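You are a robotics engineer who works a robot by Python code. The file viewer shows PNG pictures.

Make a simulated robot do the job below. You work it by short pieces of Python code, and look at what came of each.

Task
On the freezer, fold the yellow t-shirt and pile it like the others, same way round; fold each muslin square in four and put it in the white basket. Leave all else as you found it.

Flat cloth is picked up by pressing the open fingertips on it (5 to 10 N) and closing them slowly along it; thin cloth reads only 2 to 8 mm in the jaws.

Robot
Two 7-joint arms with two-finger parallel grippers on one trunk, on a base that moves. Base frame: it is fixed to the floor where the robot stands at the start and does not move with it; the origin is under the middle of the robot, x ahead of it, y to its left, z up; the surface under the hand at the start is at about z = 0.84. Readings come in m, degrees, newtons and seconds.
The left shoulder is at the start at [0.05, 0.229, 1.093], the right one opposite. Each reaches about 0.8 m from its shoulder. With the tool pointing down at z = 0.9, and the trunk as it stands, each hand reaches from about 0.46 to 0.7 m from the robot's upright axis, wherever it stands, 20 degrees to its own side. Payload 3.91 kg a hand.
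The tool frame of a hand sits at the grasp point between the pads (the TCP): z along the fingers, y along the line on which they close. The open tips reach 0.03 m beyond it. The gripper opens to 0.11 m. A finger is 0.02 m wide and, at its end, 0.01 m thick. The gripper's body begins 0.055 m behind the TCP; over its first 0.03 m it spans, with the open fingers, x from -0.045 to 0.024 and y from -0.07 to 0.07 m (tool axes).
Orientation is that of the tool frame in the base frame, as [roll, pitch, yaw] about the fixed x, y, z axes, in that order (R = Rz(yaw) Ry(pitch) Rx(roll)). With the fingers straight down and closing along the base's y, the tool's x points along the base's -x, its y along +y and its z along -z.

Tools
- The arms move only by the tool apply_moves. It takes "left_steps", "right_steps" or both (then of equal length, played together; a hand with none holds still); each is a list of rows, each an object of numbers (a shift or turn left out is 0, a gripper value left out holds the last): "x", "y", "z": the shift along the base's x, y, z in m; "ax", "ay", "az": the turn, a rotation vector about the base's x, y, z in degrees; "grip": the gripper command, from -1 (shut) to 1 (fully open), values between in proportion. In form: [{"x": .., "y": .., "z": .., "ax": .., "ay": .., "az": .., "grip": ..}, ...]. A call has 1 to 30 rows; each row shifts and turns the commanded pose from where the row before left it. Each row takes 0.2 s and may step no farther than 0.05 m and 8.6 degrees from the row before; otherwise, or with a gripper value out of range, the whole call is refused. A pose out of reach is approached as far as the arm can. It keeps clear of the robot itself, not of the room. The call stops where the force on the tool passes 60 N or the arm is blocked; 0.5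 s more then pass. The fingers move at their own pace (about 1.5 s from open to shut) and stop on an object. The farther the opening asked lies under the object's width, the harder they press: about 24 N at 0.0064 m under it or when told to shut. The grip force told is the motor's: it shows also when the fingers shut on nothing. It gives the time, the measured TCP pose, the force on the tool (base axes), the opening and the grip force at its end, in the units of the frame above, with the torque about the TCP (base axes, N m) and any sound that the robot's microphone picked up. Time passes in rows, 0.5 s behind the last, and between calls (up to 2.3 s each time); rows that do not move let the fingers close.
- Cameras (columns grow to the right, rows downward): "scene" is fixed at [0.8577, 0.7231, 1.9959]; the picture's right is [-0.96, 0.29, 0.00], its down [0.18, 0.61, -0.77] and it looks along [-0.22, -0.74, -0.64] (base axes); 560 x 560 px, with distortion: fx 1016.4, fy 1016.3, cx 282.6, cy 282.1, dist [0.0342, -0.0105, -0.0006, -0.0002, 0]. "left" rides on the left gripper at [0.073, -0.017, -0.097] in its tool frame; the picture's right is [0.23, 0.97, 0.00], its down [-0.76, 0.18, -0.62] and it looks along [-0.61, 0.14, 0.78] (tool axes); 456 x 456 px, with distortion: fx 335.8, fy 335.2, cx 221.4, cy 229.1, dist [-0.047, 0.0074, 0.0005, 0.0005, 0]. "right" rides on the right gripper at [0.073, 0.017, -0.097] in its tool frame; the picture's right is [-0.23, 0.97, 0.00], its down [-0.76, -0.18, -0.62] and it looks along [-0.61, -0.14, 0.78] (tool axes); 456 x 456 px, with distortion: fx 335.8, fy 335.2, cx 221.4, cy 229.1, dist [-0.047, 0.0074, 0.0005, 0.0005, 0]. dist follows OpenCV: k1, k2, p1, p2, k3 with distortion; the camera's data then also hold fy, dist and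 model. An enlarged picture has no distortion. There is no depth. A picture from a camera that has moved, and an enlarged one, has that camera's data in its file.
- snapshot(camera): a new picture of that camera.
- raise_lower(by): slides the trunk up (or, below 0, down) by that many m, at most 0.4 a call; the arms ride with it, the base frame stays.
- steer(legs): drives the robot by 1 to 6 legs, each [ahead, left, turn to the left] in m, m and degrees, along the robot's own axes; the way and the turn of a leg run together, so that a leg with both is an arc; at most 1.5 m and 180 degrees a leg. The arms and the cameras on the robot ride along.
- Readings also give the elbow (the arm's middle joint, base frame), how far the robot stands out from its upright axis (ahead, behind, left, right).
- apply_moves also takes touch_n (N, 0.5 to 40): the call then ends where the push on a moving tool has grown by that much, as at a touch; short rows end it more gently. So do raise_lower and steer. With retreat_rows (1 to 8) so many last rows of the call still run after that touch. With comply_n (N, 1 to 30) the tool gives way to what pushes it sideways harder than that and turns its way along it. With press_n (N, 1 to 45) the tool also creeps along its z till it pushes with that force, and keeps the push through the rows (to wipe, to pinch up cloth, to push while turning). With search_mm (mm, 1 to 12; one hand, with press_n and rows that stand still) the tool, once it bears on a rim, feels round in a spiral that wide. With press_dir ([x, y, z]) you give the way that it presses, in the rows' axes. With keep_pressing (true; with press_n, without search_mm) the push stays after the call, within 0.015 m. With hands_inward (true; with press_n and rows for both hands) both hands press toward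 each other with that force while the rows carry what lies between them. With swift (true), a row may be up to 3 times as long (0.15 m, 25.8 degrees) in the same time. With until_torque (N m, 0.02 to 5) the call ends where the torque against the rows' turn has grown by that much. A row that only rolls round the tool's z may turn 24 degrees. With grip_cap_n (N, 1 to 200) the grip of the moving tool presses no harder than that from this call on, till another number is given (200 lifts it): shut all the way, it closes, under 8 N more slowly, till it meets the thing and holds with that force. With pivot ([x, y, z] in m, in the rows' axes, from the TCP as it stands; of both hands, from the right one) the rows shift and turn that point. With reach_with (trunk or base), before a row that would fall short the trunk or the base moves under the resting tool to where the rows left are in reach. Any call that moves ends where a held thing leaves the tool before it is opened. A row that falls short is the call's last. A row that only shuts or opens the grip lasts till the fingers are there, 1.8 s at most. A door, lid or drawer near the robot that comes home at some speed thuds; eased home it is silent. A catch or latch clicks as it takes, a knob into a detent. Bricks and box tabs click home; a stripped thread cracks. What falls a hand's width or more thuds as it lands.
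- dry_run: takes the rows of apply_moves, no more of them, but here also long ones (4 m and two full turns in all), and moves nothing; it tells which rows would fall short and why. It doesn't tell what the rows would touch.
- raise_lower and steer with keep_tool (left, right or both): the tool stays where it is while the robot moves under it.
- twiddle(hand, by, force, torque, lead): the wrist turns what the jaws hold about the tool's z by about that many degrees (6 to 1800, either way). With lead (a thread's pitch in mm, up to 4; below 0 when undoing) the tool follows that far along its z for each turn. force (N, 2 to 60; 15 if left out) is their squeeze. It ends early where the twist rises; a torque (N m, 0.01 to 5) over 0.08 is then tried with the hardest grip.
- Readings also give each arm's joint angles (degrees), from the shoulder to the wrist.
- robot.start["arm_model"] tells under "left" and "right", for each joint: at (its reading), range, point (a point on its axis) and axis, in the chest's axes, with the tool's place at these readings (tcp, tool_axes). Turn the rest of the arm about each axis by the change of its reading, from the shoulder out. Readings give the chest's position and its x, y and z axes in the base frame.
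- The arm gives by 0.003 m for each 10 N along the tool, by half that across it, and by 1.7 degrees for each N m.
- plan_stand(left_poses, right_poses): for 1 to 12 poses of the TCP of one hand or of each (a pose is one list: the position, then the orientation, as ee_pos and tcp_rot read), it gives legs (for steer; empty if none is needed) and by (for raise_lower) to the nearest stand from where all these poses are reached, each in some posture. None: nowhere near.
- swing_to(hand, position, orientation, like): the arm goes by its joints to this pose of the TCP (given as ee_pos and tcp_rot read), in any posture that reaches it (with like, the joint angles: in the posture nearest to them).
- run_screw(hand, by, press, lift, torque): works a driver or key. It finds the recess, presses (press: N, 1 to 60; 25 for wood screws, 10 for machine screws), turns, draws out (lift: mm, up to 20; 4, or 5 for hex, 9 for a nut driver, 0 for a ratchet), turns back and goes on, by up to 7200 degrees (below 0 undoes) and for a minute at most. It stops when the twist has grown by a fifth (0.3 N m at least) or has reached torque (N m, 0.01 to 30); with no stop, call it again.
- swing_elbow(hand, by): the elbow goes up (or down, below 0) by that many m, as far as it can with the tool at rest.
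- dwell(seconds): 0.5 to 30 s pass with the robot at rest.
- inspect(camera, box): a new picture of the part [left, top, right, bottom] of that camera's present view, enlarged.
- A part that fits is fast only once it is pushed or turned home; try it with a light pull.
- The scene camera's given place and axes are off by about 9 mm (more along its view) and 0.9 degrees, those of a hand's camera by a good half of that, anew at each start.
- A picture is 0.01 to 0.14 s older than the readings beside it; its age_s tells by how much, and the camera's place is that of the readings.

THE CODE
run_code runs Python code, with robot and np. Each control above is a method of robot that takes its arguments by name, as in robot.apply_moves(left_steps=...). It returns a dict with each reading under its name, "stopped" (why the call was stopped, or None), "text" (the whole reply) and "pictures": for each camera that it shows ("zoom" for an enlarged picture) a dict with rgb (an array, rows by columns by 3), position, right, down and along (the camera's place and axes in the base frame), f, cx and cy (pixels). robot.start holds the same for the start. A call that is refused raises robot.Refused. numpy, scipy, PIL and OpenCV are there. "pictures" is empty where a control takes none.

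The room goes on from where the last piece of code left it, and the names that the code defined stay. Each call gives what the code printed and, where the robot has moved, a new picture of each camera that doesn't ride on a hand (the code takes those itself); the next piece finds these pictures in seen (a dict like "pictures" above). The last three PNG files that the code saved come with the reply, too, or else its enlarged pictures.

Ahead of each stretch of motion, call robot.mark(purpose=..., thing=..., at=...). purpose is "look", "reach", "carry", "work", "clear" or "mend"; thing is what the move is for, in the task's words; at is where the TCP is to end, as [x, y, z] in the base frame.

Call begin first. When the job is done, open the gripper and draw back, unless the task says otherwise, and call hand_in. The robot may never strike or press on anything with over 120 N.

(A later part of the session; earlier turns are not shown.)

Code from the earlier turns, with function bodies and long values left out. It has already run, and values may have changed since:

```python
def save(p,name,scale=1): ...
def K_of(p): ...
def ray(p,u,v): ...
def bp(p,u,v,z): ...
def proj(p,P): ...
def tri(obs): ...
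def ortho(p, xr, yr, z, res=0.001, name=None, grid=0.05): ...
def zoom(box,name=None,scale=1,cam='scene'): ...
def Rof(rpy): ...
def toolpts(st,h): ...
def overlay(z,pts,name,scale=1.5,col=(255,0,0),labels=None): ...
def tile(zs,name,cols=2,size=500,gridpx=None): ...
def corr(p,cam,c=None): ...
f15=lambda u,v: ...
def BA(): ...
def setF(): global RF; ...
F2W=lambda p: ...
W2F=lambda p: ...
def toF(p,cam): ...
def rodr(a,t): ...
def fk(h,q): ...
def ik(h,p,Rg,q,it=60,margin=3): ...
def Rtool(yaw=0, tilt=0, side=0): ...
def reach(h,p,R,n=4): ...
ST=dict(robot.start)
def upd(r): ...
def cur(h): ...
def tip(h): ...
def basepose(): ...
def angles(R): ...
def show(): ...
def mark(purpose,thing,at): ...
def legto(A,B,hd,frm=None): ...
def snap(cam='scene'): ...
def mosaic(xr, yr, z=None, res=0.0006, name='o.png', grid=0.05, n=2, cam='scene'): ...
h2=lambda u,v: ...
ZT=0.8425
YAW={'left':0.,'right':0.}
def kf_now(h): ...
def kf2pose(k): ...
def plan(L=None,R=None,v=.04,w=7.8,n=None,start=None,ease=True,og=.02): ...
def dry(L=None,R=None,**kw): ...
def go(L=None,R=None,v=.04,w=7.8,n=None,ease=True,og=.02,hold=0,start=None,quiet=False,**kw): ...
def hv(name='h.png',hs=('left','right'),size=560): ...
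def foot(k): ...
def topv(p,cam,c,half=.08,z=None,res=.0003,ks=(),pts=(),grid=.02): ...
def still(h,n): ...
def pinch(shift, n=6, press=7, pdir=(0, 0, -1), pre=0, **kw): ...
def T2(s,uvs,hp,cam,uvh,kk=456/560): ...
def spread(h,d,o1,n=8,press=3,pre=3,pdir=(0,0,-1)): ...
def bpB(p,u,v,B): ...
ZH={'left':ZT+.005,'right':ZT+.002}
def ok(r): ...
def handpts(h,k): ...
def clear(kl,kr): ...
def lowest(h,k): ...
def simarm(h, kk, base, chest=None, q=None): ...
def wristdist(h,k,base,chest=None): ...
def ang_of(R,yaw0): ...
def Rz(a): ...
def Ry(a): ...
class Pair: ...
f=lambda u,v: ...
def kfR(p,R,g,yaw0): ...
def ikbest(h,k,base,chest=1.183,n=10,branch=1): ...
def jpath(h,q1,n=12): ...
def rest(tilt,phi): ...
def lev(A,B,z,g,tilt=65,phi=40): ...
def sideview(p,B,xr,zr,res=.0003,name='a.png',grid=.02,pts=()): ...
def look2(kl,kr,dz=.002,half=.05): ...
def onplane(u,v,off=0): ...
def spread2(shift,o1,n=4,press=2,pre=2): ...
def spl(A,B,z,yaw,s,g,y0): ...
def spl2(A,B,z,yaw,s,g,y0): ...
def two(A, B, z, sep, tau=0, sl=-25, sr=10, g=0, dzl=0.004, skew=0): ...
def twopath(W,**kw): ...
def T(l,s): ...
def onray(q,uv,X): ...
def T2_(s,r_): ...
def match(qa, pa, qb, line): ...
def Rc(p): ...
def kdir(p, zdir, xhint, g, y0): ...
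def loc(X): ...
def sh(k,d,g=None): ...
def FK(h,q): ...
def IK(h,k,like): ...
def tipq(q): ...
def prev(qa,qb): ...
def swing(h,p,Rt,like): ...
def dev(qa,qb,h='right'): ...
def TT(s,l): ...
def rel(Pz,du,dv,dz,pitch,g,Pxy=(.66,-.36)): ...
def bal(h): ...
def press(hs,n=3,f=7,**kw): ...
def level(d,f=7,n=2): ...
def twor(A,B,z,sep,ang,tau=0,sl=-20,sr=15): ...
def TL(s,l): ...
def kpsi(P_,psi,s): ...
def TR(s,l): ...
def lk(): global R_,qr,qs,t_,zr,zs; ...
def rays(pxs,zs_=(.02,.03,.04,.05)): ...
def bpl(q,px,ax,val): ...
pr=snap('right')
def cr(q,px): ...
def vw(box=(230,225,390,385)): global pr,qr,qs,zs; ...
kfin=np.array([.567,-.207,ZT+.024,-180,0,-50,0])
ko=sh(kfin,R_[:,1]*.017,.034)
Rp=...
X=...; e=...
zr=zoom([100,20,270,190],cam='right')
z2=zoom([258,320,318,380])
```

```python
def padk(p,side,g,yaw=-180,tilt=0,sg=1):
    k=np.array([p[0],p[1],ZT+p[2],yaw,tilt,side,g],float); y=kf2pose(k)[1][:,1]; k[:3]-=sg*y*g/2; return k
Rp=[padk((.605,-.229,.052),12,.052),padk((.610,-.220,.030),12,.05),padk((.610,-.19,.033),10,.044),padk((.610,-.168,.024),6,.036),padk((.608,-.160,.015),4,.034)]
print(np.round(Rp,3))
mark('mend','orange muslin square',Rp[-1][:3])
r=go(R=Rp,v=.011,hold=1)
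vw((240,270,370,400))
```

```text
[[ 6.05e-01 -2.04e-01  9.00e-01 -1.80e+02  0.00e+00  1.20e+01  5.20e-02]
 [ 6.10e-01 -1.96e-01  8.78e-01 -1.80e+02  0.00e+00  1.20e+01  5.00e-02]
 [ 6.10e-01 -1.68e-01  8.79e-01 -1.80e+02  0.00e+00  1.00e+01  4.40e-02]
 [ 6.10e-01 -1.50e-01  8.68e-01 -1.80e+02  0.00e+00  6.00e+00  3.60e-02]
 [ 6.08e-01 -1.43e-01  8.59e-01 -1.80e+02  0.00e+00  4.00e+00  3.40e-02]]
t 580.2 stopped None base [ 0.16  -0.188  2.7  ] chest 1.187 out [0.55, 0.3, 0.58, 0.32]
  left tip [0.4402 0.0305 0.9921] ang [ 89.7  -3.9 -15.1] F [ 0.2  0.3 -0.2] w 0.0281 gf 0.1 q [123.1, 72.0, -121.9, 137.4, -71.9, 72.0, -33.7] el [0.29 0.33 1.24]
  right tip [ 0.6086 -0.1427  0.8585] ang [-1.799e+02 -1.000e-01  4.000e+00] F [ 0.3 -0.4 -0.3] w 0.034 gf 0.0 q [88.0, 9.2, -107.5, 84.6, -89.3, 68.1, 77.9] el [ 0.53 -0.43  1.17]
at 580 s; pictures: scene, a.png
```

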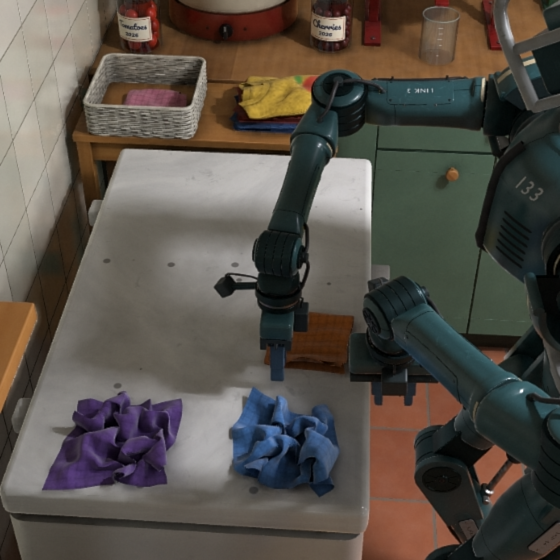

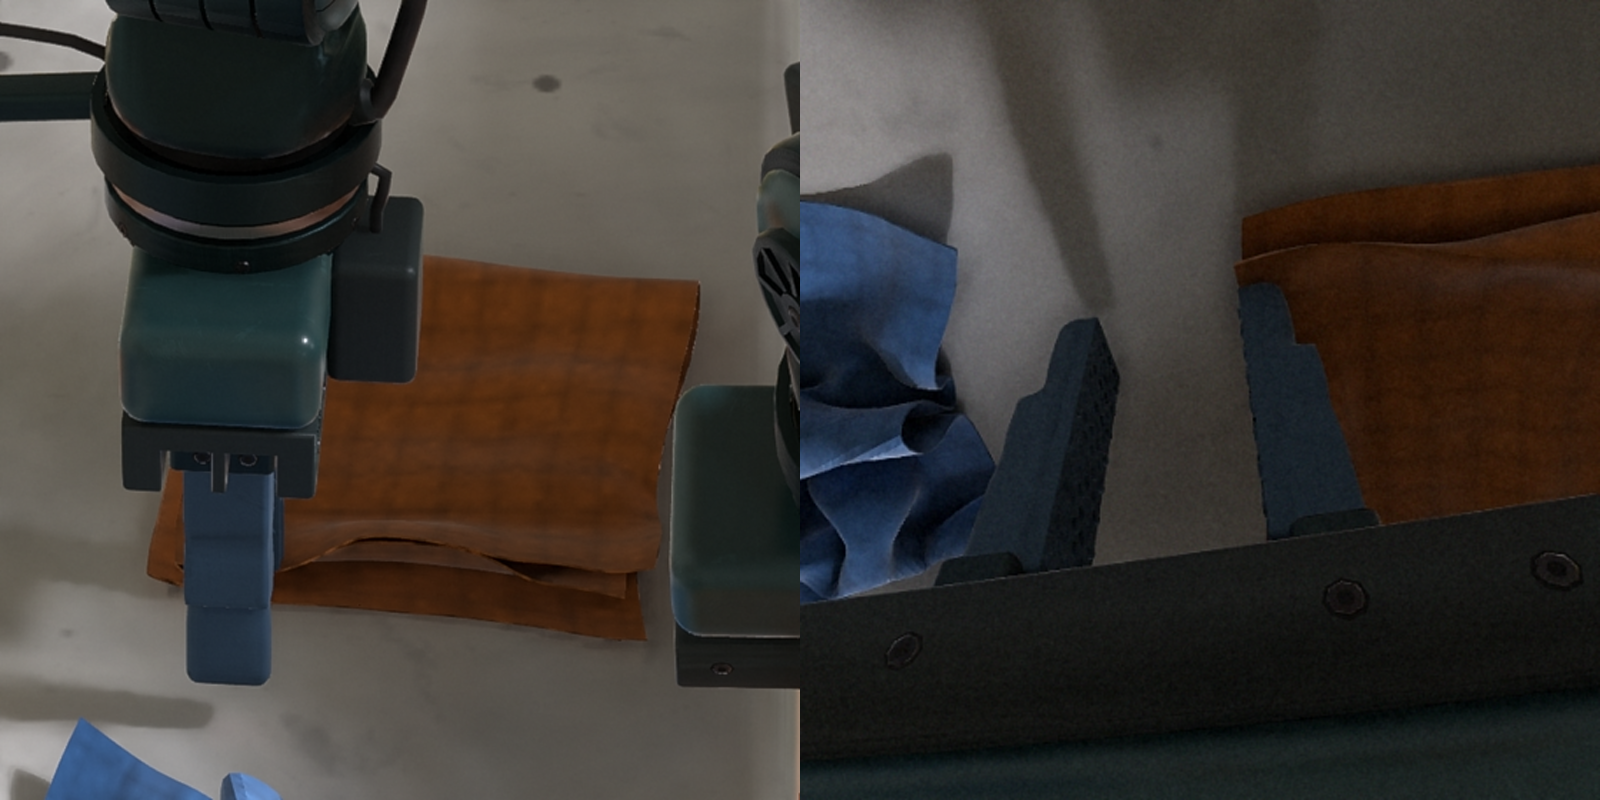

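```python
kp=np.array([.562,-.274,ZT+.036,-184,0,1.5,.048])
Rp=[[.603,-.150,ZT+.045,-180,0,3,.038],[.58,-.215,ZT+.055,-182,0,2,.044],kp]
mark('reach','orange muslin square',kp[:3])
r=go(R=Rp,v=.028,hold=2,grip_cap_n=200)
M0={'right':(np.array(ST['right_moment']),np.array(ST['right_wrist_force']))}
vw((240,270,370,400))
a=topv(pr,'right',(.562,-.24),half=.1,z=ZH['right']+.007,res=.00025,grid=.01,ks=[sh(kp,[0,0,-.03])]); save({'rgb':a},'b.png',1)
```

```text
t 582.4 stopped None base [ 0.16  -0.188  2.7  ] chest 1.1843 out [0.49, 0.3, 0.58, 0.45]
  left tip [0.4402 0.0305 0.9921] ang [ 89.7  -3.9 -15.1] F [ 0.5  0.3 -0.1] w 0.0281 gf 0.0 q [123.5, 72.0, -121.6, 137.3, -71.4, 72.4, -33.7] el [0.29 0.33 1.24]
  right tip [ 0.5618 -0.2741  0.8782] ang [1.761e+02 1.000e-01 1.500e+00] F [ 0.2 -0.2 -0.1] w 0.049 gf 0.1 q [95.2, 32.5, -112.5, 111.6, -93.1, 68.6, 85.3] el [ 0.5  -0.56  1.2 ]
at 582 s; pictures: scene, a.png, b.png
```

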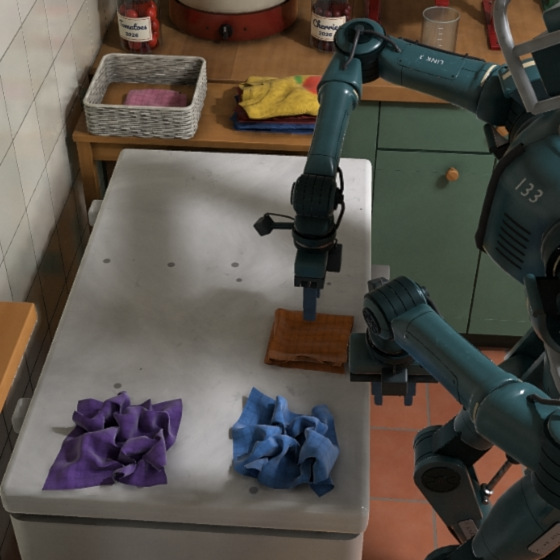

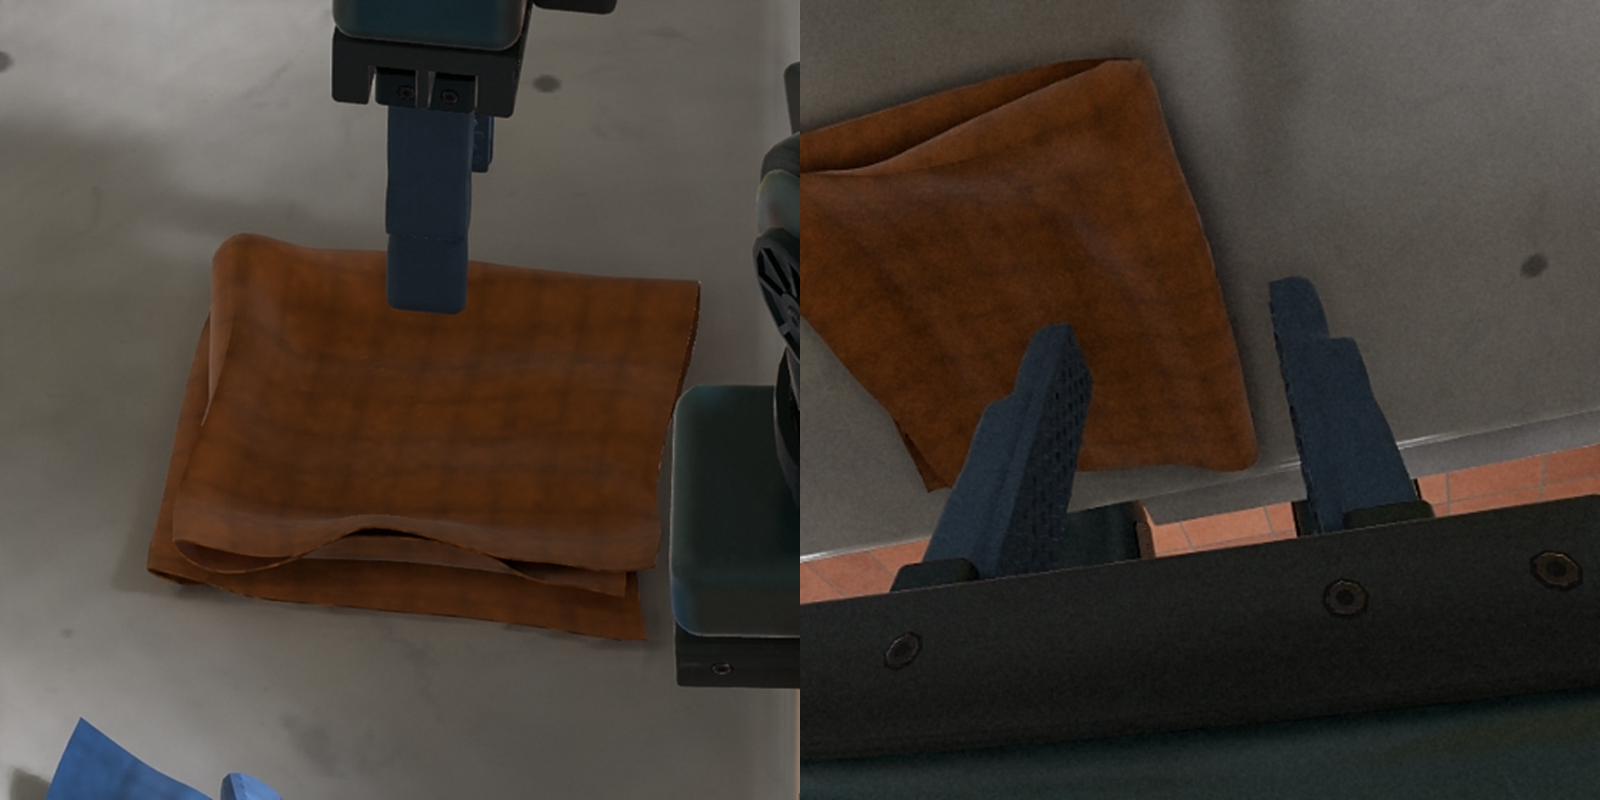

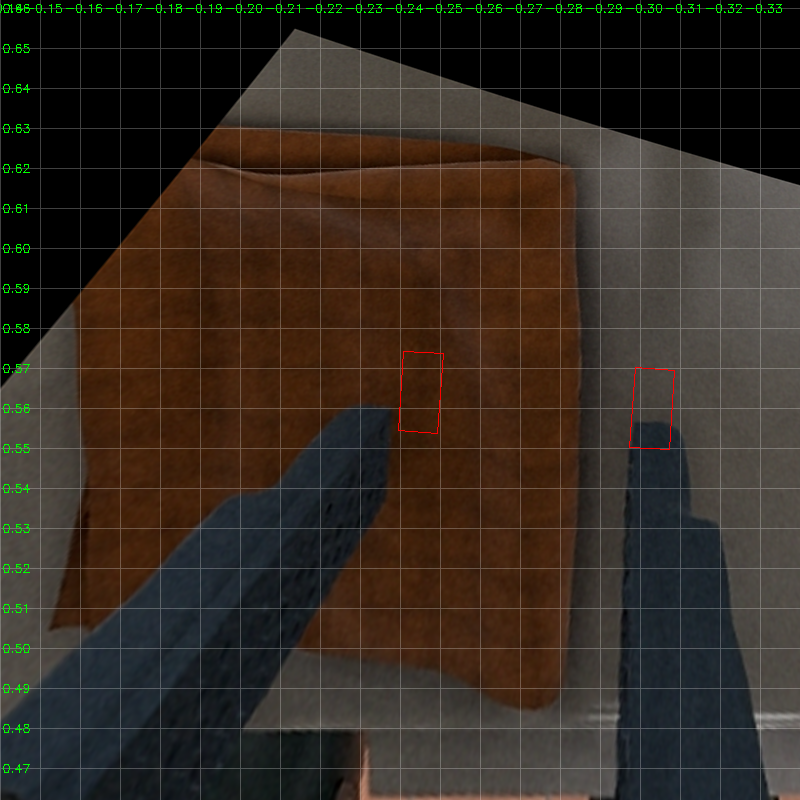

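```python
kq=np.array([.563,-.2705,.851,-181.5,0,1.5,.043])
mark('reach','orange muslin square',kq[:3])
r=go(R=[kq],v=.01,quiet=True)
r=press(['right'],n=5,f=7); show(); o=bal('right')
zr=zoom([60,20,360,320],cam='right'); zs=zoom([250,280,370,400]); tile([zs,zr],'a.png',size=750)
```

```text
t 584.7 stopped None base [ 0.16  -0.188  2.7  ] chest 1.1841 out [0.5, 0.3, 0.58, 0.44]
  left tip [0.4397 0.0305 0.992 ] ang [ 89.7  -3.9 -15.1] F [ 0.6  0.2 -0.2] w 0.0281 gf 0.0 q [123.4, 72.0, -121.7, 137.4, -71.4, 72.3, -33.8] el [0.29 0.33 1.24]
  right tip [ 0.5638 -0.2697  0.8473] ang [1.784e+02 1.000e-01 1.800e+00] F [-0.9 -2.2  8.3] w 0.0427 gf 0.0 q [91.4, 30.8, -113.9, 108.8, -96.4, 65.9, 83.1] el [ 0.5  -0.55  1.18]
right Fz 8.4 centre of pressure along tool y -0.0266 finger at 0.0265 y [-0.03 -1.   -0.03]
at 585 s; pictures: scene, a.png
```

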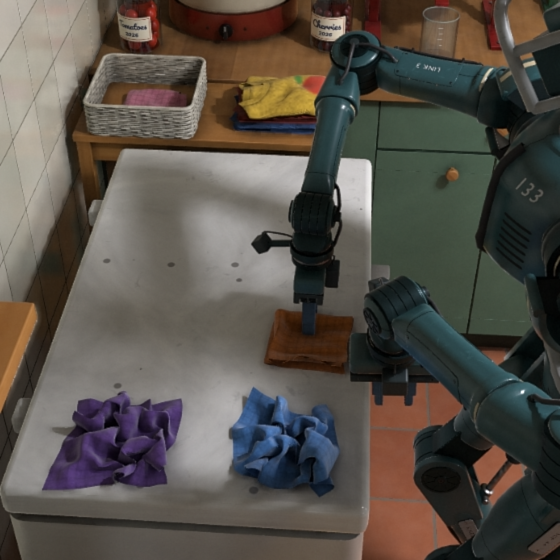

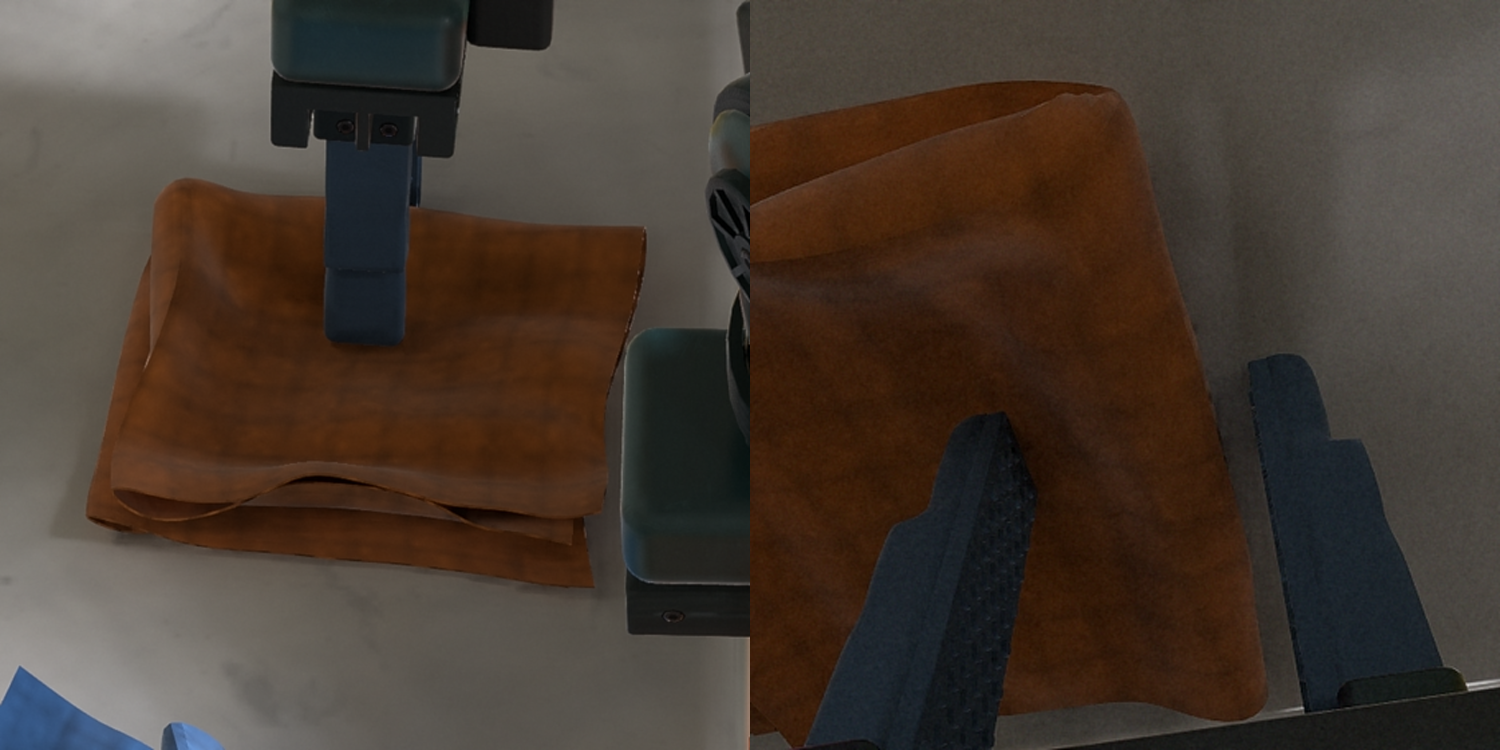

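```python
o=level({'right':-1.0},n=2)
if o[0][0]<-.022: o=level({'right':-.8},n=2)
show()
```

```text
right Fz 7.0 centre of pressure along tool y -0.0265 finger at 0.0265 y [-0.03 -1.   -0.05]
right Fz 6.8 centre of pressure along tool y 0.0155 finger at 0.0265 y [-0.03 -1.   -0.05]
t 586.5 stopped None base [ 0.16  -0.188  2.7  ] chest 1.1841 out [0.5, 0.3, 0.58, 0.44]
  left tip [0.4399 0.0308 0.992 ] ang [ 89.7  -3.9 -15.1] F [ 0.7  0.2 -0.1] w 0.0281 gf 0.1 q [123.5, 72.0, -121.6, 137.3, -71.4, 72.4, -33.8] el [0.29 0.33 1.24]
  right tip [ 0.5636 -0.2697  0.8473] ang [178.4   0.3   3. ] F [1.3 0.2 6.7] w 0.0427 gf 0.1 q [91.2, 31.9, -113.7, 109.5, -96.9, 64.9, 82.9] el [ 0.5  -0.55  1.18]
at 586 s; pictures: scene
```

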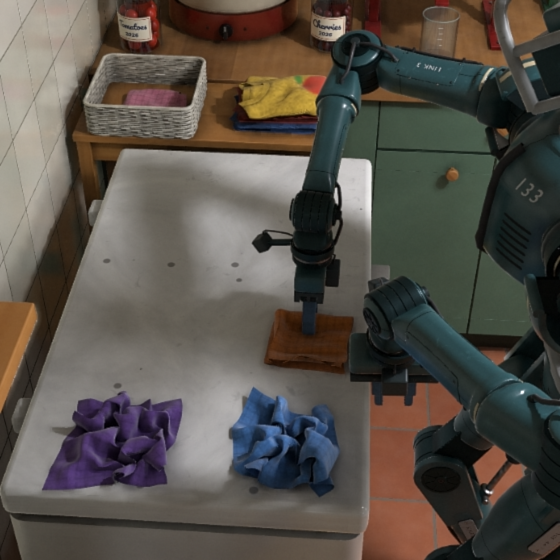

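```python
mark('reach','orange muslin square',tip('right')+[0,.018,0])
r=pinch({'right':(.0005,.018)},n=8,press=7)
z1=zoom([60,20,360,320],cam='right'); z0=zoom([250,280,370,400])
r=upd(robot.apply_moves(right_steps=[dict(grip=-1)]*2,grip_cap_n=20)); show()
kn=kf_now('right'); kb=sh(kn,[0,.0,.022],0)
mark('carry','orange muslin square',kb[:3])
r=go(R=[kb],v=.009)
zr=zoom([60,20,360,320],cam='right'); zs=zoom([250,280,370,400]); tile([z0,z1,zs,zr],'a.png',cols=2,size=640)
```

```text
t 588.6 stopped None base [ 0.16  -0.188  2.7  ] chest 1.1841 out [0.5, 0.3, 0.58, 0.43]
  left tip [0.4399 0.0305 0.9922] ang [ 89.7  -3.9 -15.1] F [0.6 0.3 0. ] w 0.0281 gf 0.0 q [123.5, 72.0, -121.6, 137.3, -71.4, 72.4, -33.7] el [0.29 0.33 1.24]
  right tip [ 0.564  -0.2514  0.8478] ang [178.6   0.2   3.3] F [ 0.7 -2.   7.3] w 0.0099 gf 22.1 q [90.6, 28.9, -112.7, 107.7, -96.4, 65.3, 83.9] el [ 0.51 -0.54  1.18]
t 589.2 stopped None base [ 0.16  -0.188  2.7  ] chest 1.1841 out [0.5, 0.3, 0.58, 0.43]
  left tip [0.4399 0.0305 0.9922] ang [ 89.7  -3.9 -15.1] F [ 0.7  0.3 -0.2] w 0.0281 gf 0.1 q [123.5, 72.0, -121.6, 137.3, -71.4, 72.4, -33.7] el [0.29 0.33 1.24]
  right tip [ 0.564  -0.2514  0.8478] ang [178.6   0.2   3.3] F [ 0.8 -2.   7. ] w 0.0099 gf 22.1 q [90.6, 28.9, -112.7, 107.7, -96.4, 65.2, 83.9] el [ 0.51 -0.54  1.18]
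t 590.3 stopped None base [ 0.16  -0.188  2.7  ] chest 1.1842 out [0.5, 0.3, 0.58, 0.43]
  left tip [0.4402 0.0305 0.9922] ang [ 89.7  -3.9 -15.1] F [0.5 0.3 0. ] w 0.0281 gf 0.0 q [123.5, 72.0, -121.6, 137.3, -71.4, 72.4, -33.8] el [0.29 0.33 1.24]
  right tip [ 0.5631 -0.2522  0.8664] ang [1.786e+02 1.000e-01 3.200e+00] F [ 0.1 -0.4 -0.4] w 0.0081 gf 18.5 q [92.4, 29.7, -111.3, 109.2, -94.4, 67.1, 83.7] el [ 0.51 -0.54  1.19]
at 590 s; pictures: scene, a.png
```

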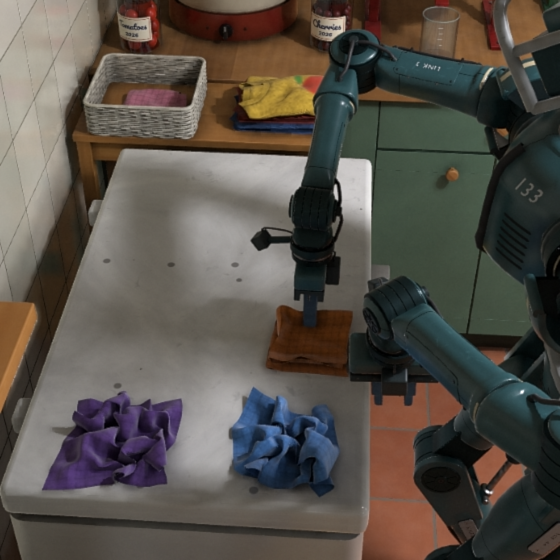

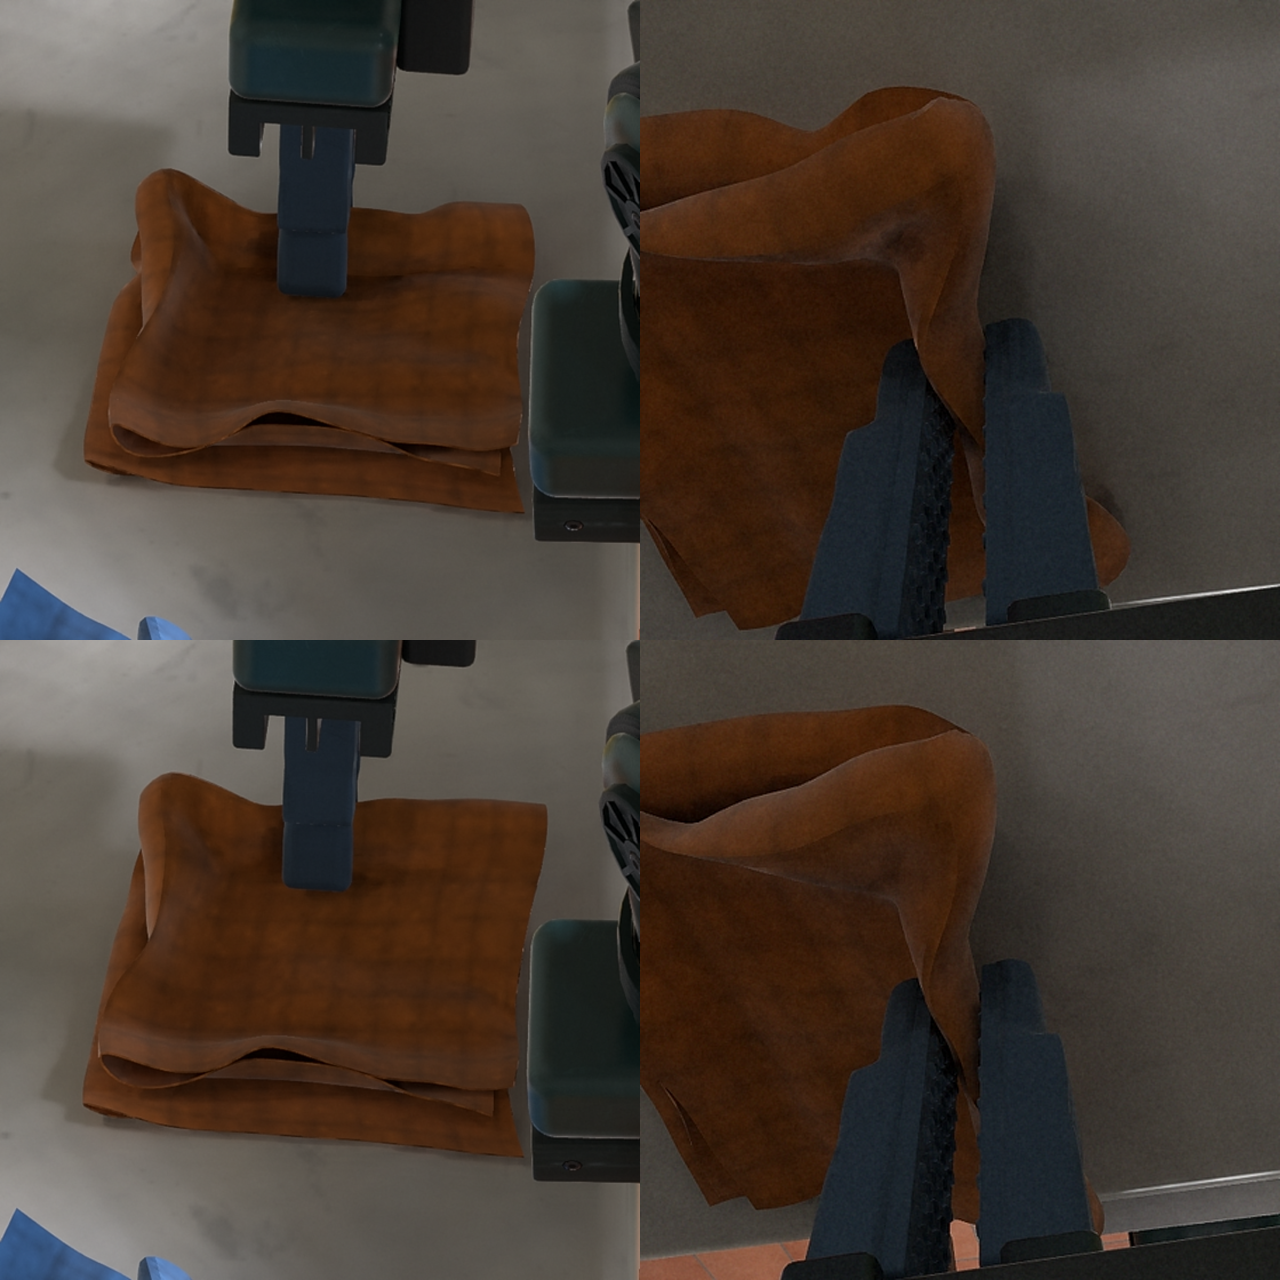

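```python
Rp=[[.565,-.262,ZT+.07,-181,2,6,0],[.575,-.29,ZT+.125,-180,5,10,0],[.59,-.33,ZT+.15,-180,8,12,0]]
mark('carry','orange muslin square',Rp[-1][:3])
r=go(R=Rp,v=.02,hold=1)
vw((220,200,370,350))
```

```text
t 592.4 stopped None base [ 0.16  -0.188  2.7  ] chest 1.1841 out [0.5, 0.3, 0.58, 0.53]
  left tip [0.4402 0.0303 0.9922] ang [ 89.7  -3.9 -15.1] F [0.4 0.  0. ] w 0.0281 gf 0.0 q [123.5, 72.0, -121.6, 137.3, -71.4, 72.4, -33.8] el [0.29 0.33 1.24]
  right tip [ 0.5897 -0.3299  0.9922] ang [179.9   7.8  12.2] F [ 0.1 -0.5 -0.5] w 0.0081 gf 17.7 q [104.9, 53.3, -103.3, 119.7, -85.8, 70.4, 69.3] el [ 0.43 -0.64  1.23]
at 593 s; pictures: scene, a.png
```

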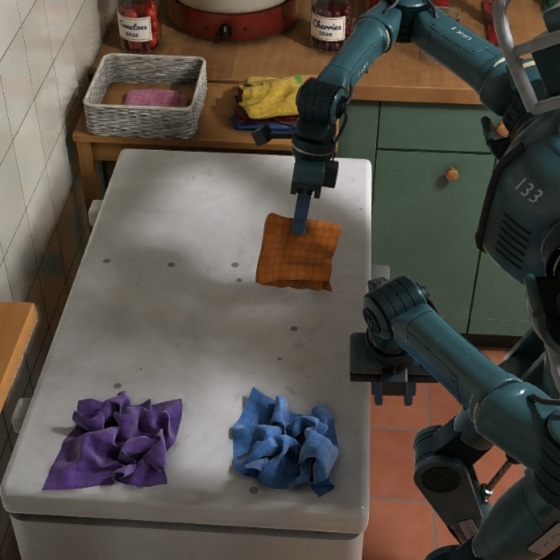

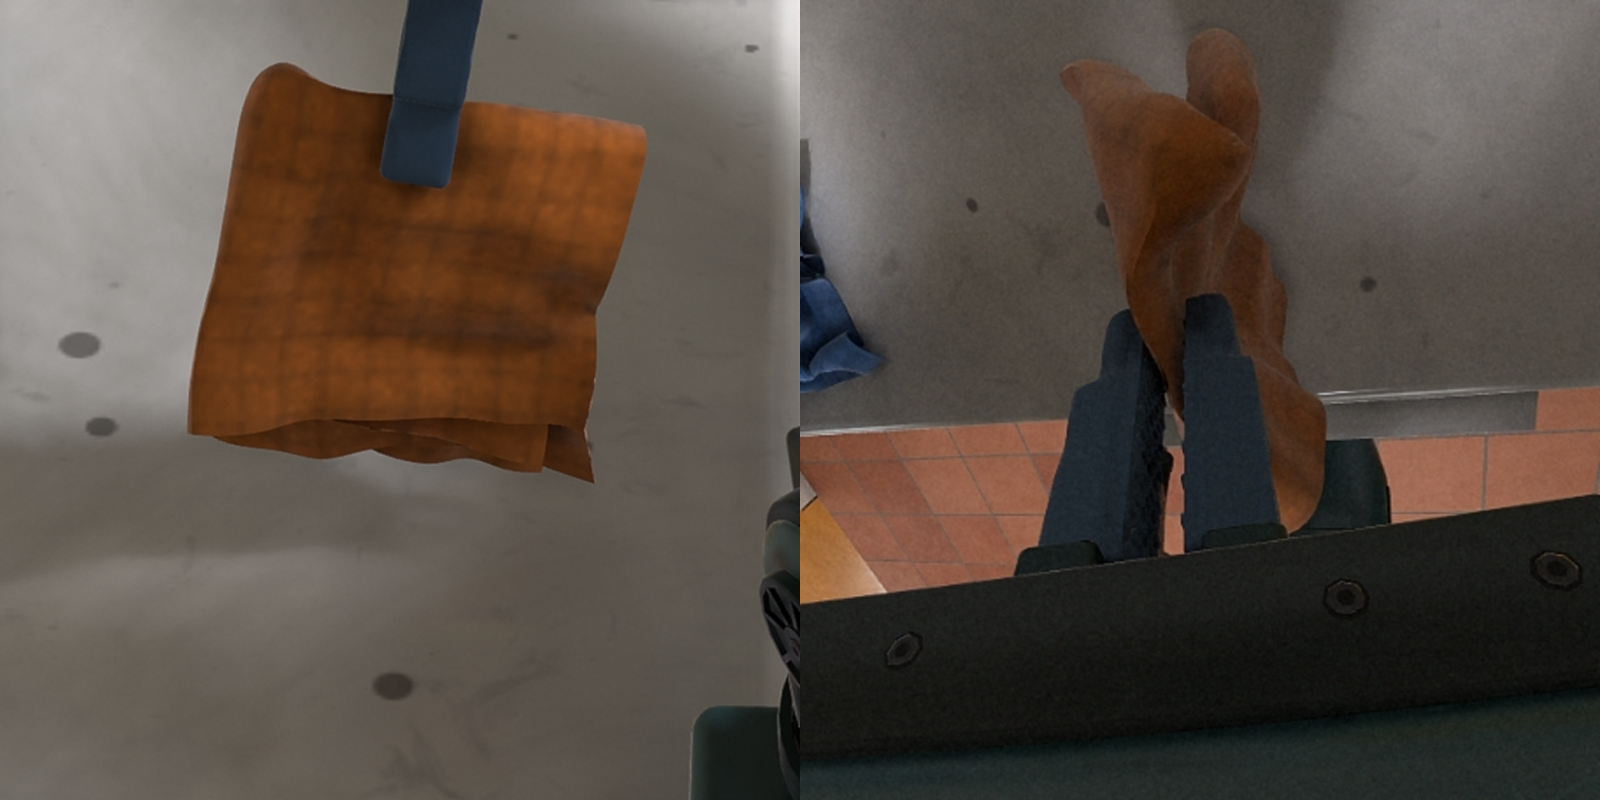

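```python
print(basepose()); leg=legto(0.15,-0.755,55); print(leg)
h0=basepose()[2]
mark('carry','orange muslin square',[.525,-.5,ZT+.15])
r=upd(robot.steer(legs=[leg])); dh=basepose()[2]-h0
for h in YAW: YAW[h]+=dh
show(); print(r['stopped'],YAW)
```

```text
[ 0.16013253 -0.18778632  2.7       ]
[-0.29261957261857025, -0.5094280664020171, 52.3]
t 597.4 stopped None base [ 0.153 -0.758 55.2  ] chest 1.1844 out [0.5, 0.3, 0.58, 0.53]
  left tip [ 0.1473 -0.4022  0.9921] ang [140.7   9.5 -12.4] F [-0.1  0.2  0.1] w 0.0281 gf 0.1 q [123.5, 72.0, -121.6, 137.4, -71.4, 72.4, -33.7] el [-0.19 -0.34  1.24]
  right tip [ 0.5248 -0.5026  0.9925] ang [-129.    -4.7   13.6] F [ 0.4 -0.3 -0.7] w 0.0079 gf 18.8 q [105.0, 53.2, -103.3, 119.6, -85.8, 70.5, 69.3] el [ 0.68 -0.82  1.23]
None {'left': np.float64(142.5), 'right': np.float64(-127.5)}
at 597 s; pictures: scene
```

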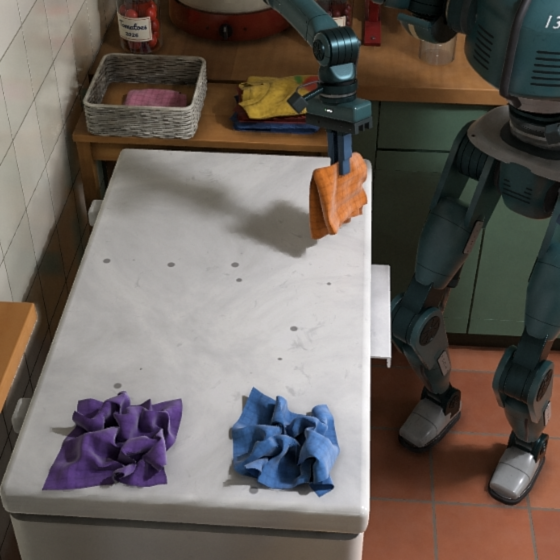

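```python
Rp=[[.76,-.635,ZT+.155,-160,5,12,0],[.93,-.775,ZT+.15,-180,8,10,0],[.941,-.86,ZT+.132,-180,8,13,0],[.942,-.915,ZT+.092,-180,8,18,0]]
Rq=[[.942,-.952,ZT+.062,-180,9,20,0],[.942,-.98,ZT+.04,-180,10,20,0]]
r=dry(R=Rp+Rq,v=.035)
if 'every row' in r['text']:
    mark('carry','orange muslin square',Rq[-1][:3])
    r=go(R=Rp[:2],v=.04,quiet=True); r=go(R=Rp[2:],v=.02)
    vw((70,10,230,170))
```

```text
N 22 every row is in reach
t 603.5 stopped None base [ 0.153 -0.757 55.2  ] chest 1.1847 out [0.36, 0.3, 0.58, 0.84]
  left tip [ 0.1475 -0.4016  0.992 ] ang [140.7   9.5 -12.4] F [0.  0.4 0.4] w 0.0281 gf 0.1 q [123.4, 72.0, -121.7, 137.4, -71.4, 72.3, -33.8] el [-0.19 -0.34  1.24]
  right tip [ 0.9428 -0.9151  0.9353] ang [179.8   7.9  17.8] F [ 0.3 -0.1 -0.4] w 0.0077 gf 18.1 q [95.1, 95.5, -103.7, 54.3, -69.3, 71.2, 11.4] el [ 0.62 -1.03  1.18]
at 604 s; pictures: scene, a.png
```

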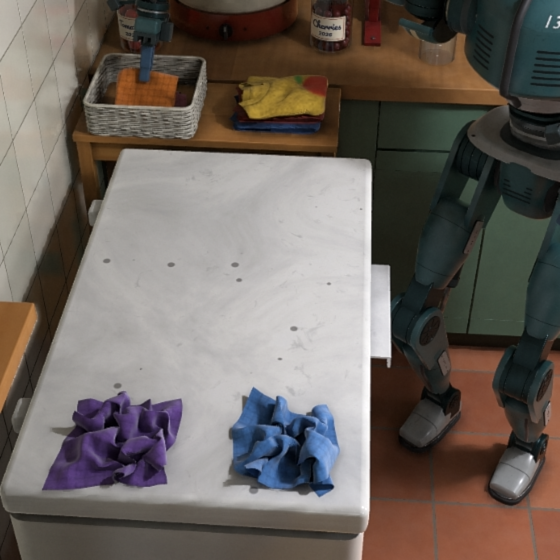

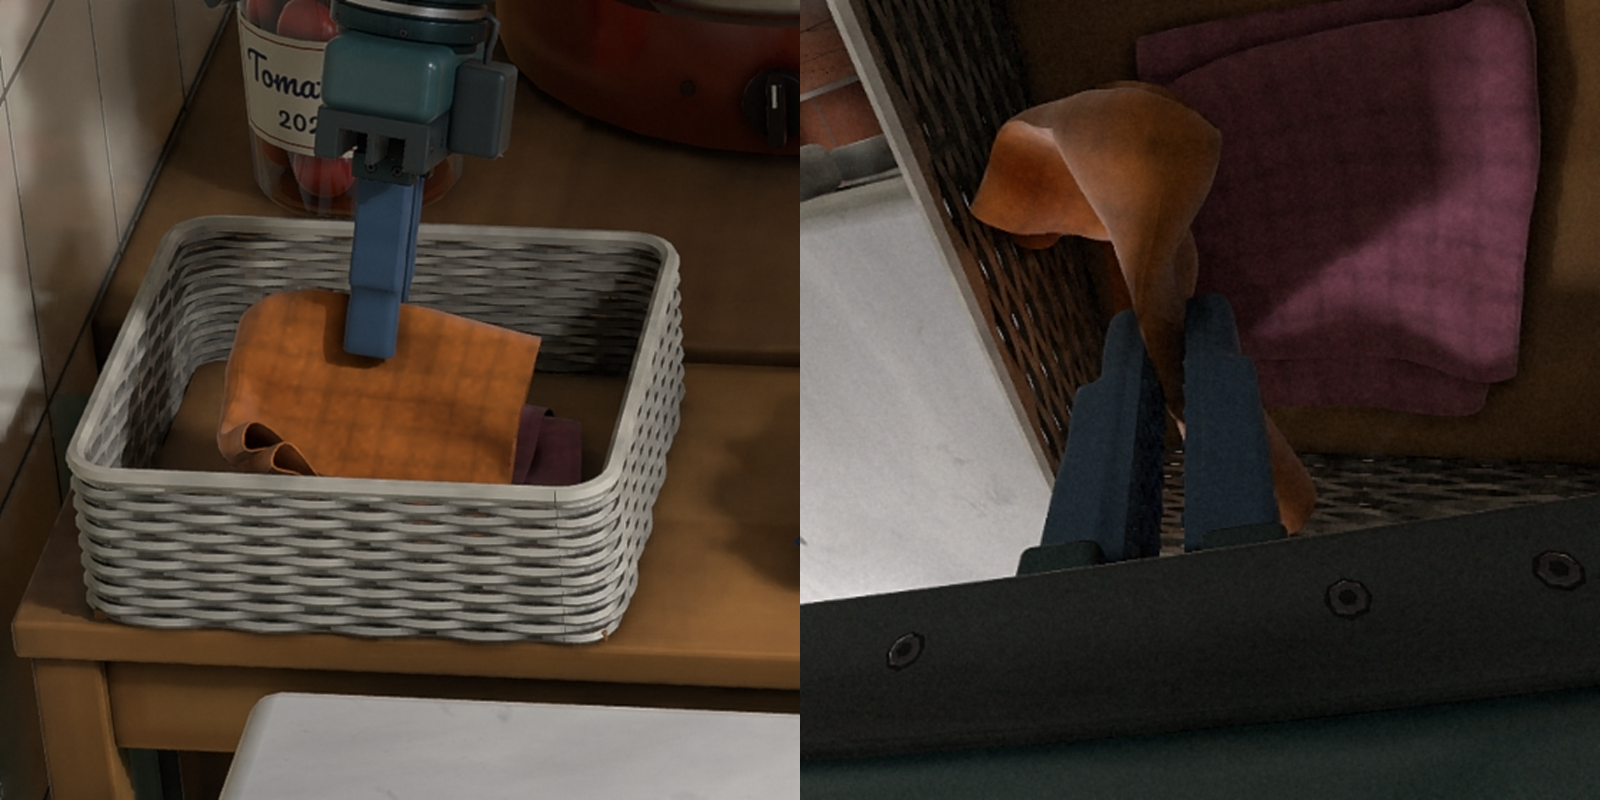

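```python
Rq=[[.941,-.952,ZT+.072,-180,9,20,0],[.940,-.978,ZT+.047,-180,10,20,0]]
r=go(R=Rq,v=.012,hold=1)
vw((70,10,230,170))
```

```text
t 606.0 stopped None base [ 0.153 -0.757 55.2  ] chest 1.1847 out [0.36, 0.3, 0.58, 0.87]
  left tip [ 0.1475 -0.4017  0.992 ] ang [140.7   9.5 -12.4] F [-0.1  0.4  0.4] w 0.0281 gf 0.0 q [123.4, 72.0, -121.7, 137.4, -71.4, 72.3, -33.8] el [-0.19 -0.34  1.24]
  right tip [ 0.94   -0.9775  0.8896] ang [-179.9   10.1   20.3] F [ 0.3 -0.1 -0.5] w 0.0077 gf 18.4 q [91.6, 97.0, -115.7, 45.7, -50.6, 63.5, -5.4] el [ 0.61 -1.04  1.18]
at 606 s; pictures: scene, a.png
```

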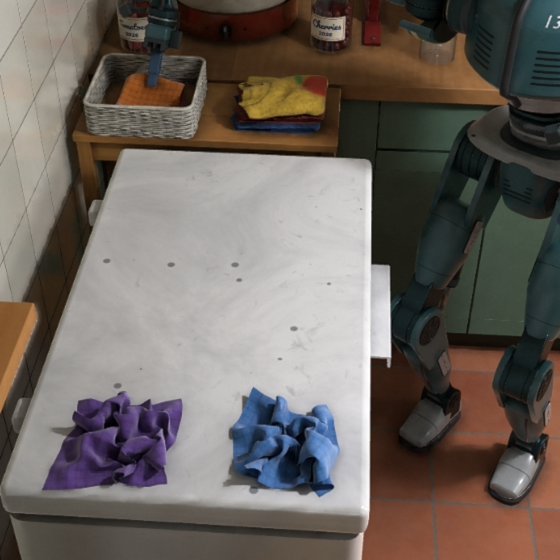

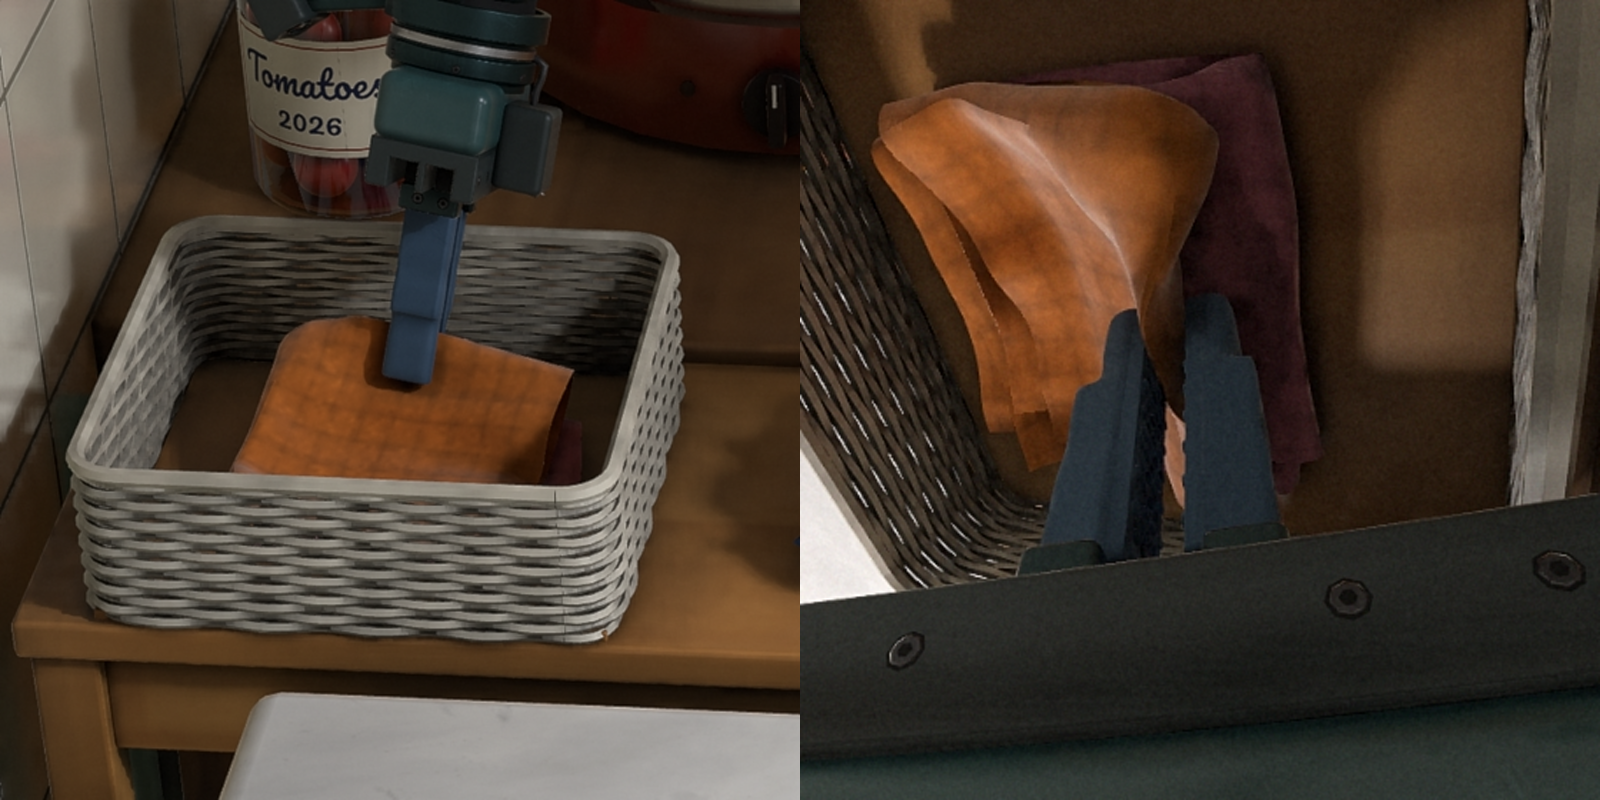

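```python
r=go(R=[[.940,-.984,ZT+.033,-180,10,18,0]],v=.008,quiet=True)
Rp=[[.940,-.994,ZT+.038,-180,10,15,.028],[.939,-.998,ZT+.06,-180,10,14,.03],[.935,-.985,ZT+.095,-180,9,13,.03],[.92,-.94,ZT+.135,-180,8,12,.03]]
mark('clear','orange muslin square',Rp[-1][:3])
r=go(R=Rp,v=.018,og=.008)
vw((70,10,230,170))
a=topv(pr,'right',(.945,-.945),half=.13,z=ZT+.028,res=.00035,grid=.02); save({'rgb':a},'b.png',1)
```

```text
t 609.7 stopped None base [ 0.153 -0.757 55.2  ] chest 1.1841 out [0.36, 0.3, 0.58, 0.83]
  left tip [ 0.1475 -0.4017  0.992 ] ang [140.7   9.5 -12.4] F [0.1 0.3 0.2] w 0.0281 gf 0.0 q [123.5, 72.0, -121.6, 137.3, -71.3, 72.4, -33.7] el [-0.19 -0.34  1.24]
  right tip [ 0.9209 -0.9392  0.9781] ang [-179.9    8.4   12.3] F [ 0.3 -0.3 -0.3] w 0.0277 gf 0.1 q [93.3, 101.7, -90.8, 64.4, -82.6, 80.1, 18.1] el [ 0.6  -1.06  1.18]
at 610 s; pictures: scene, a.png, b.png
```

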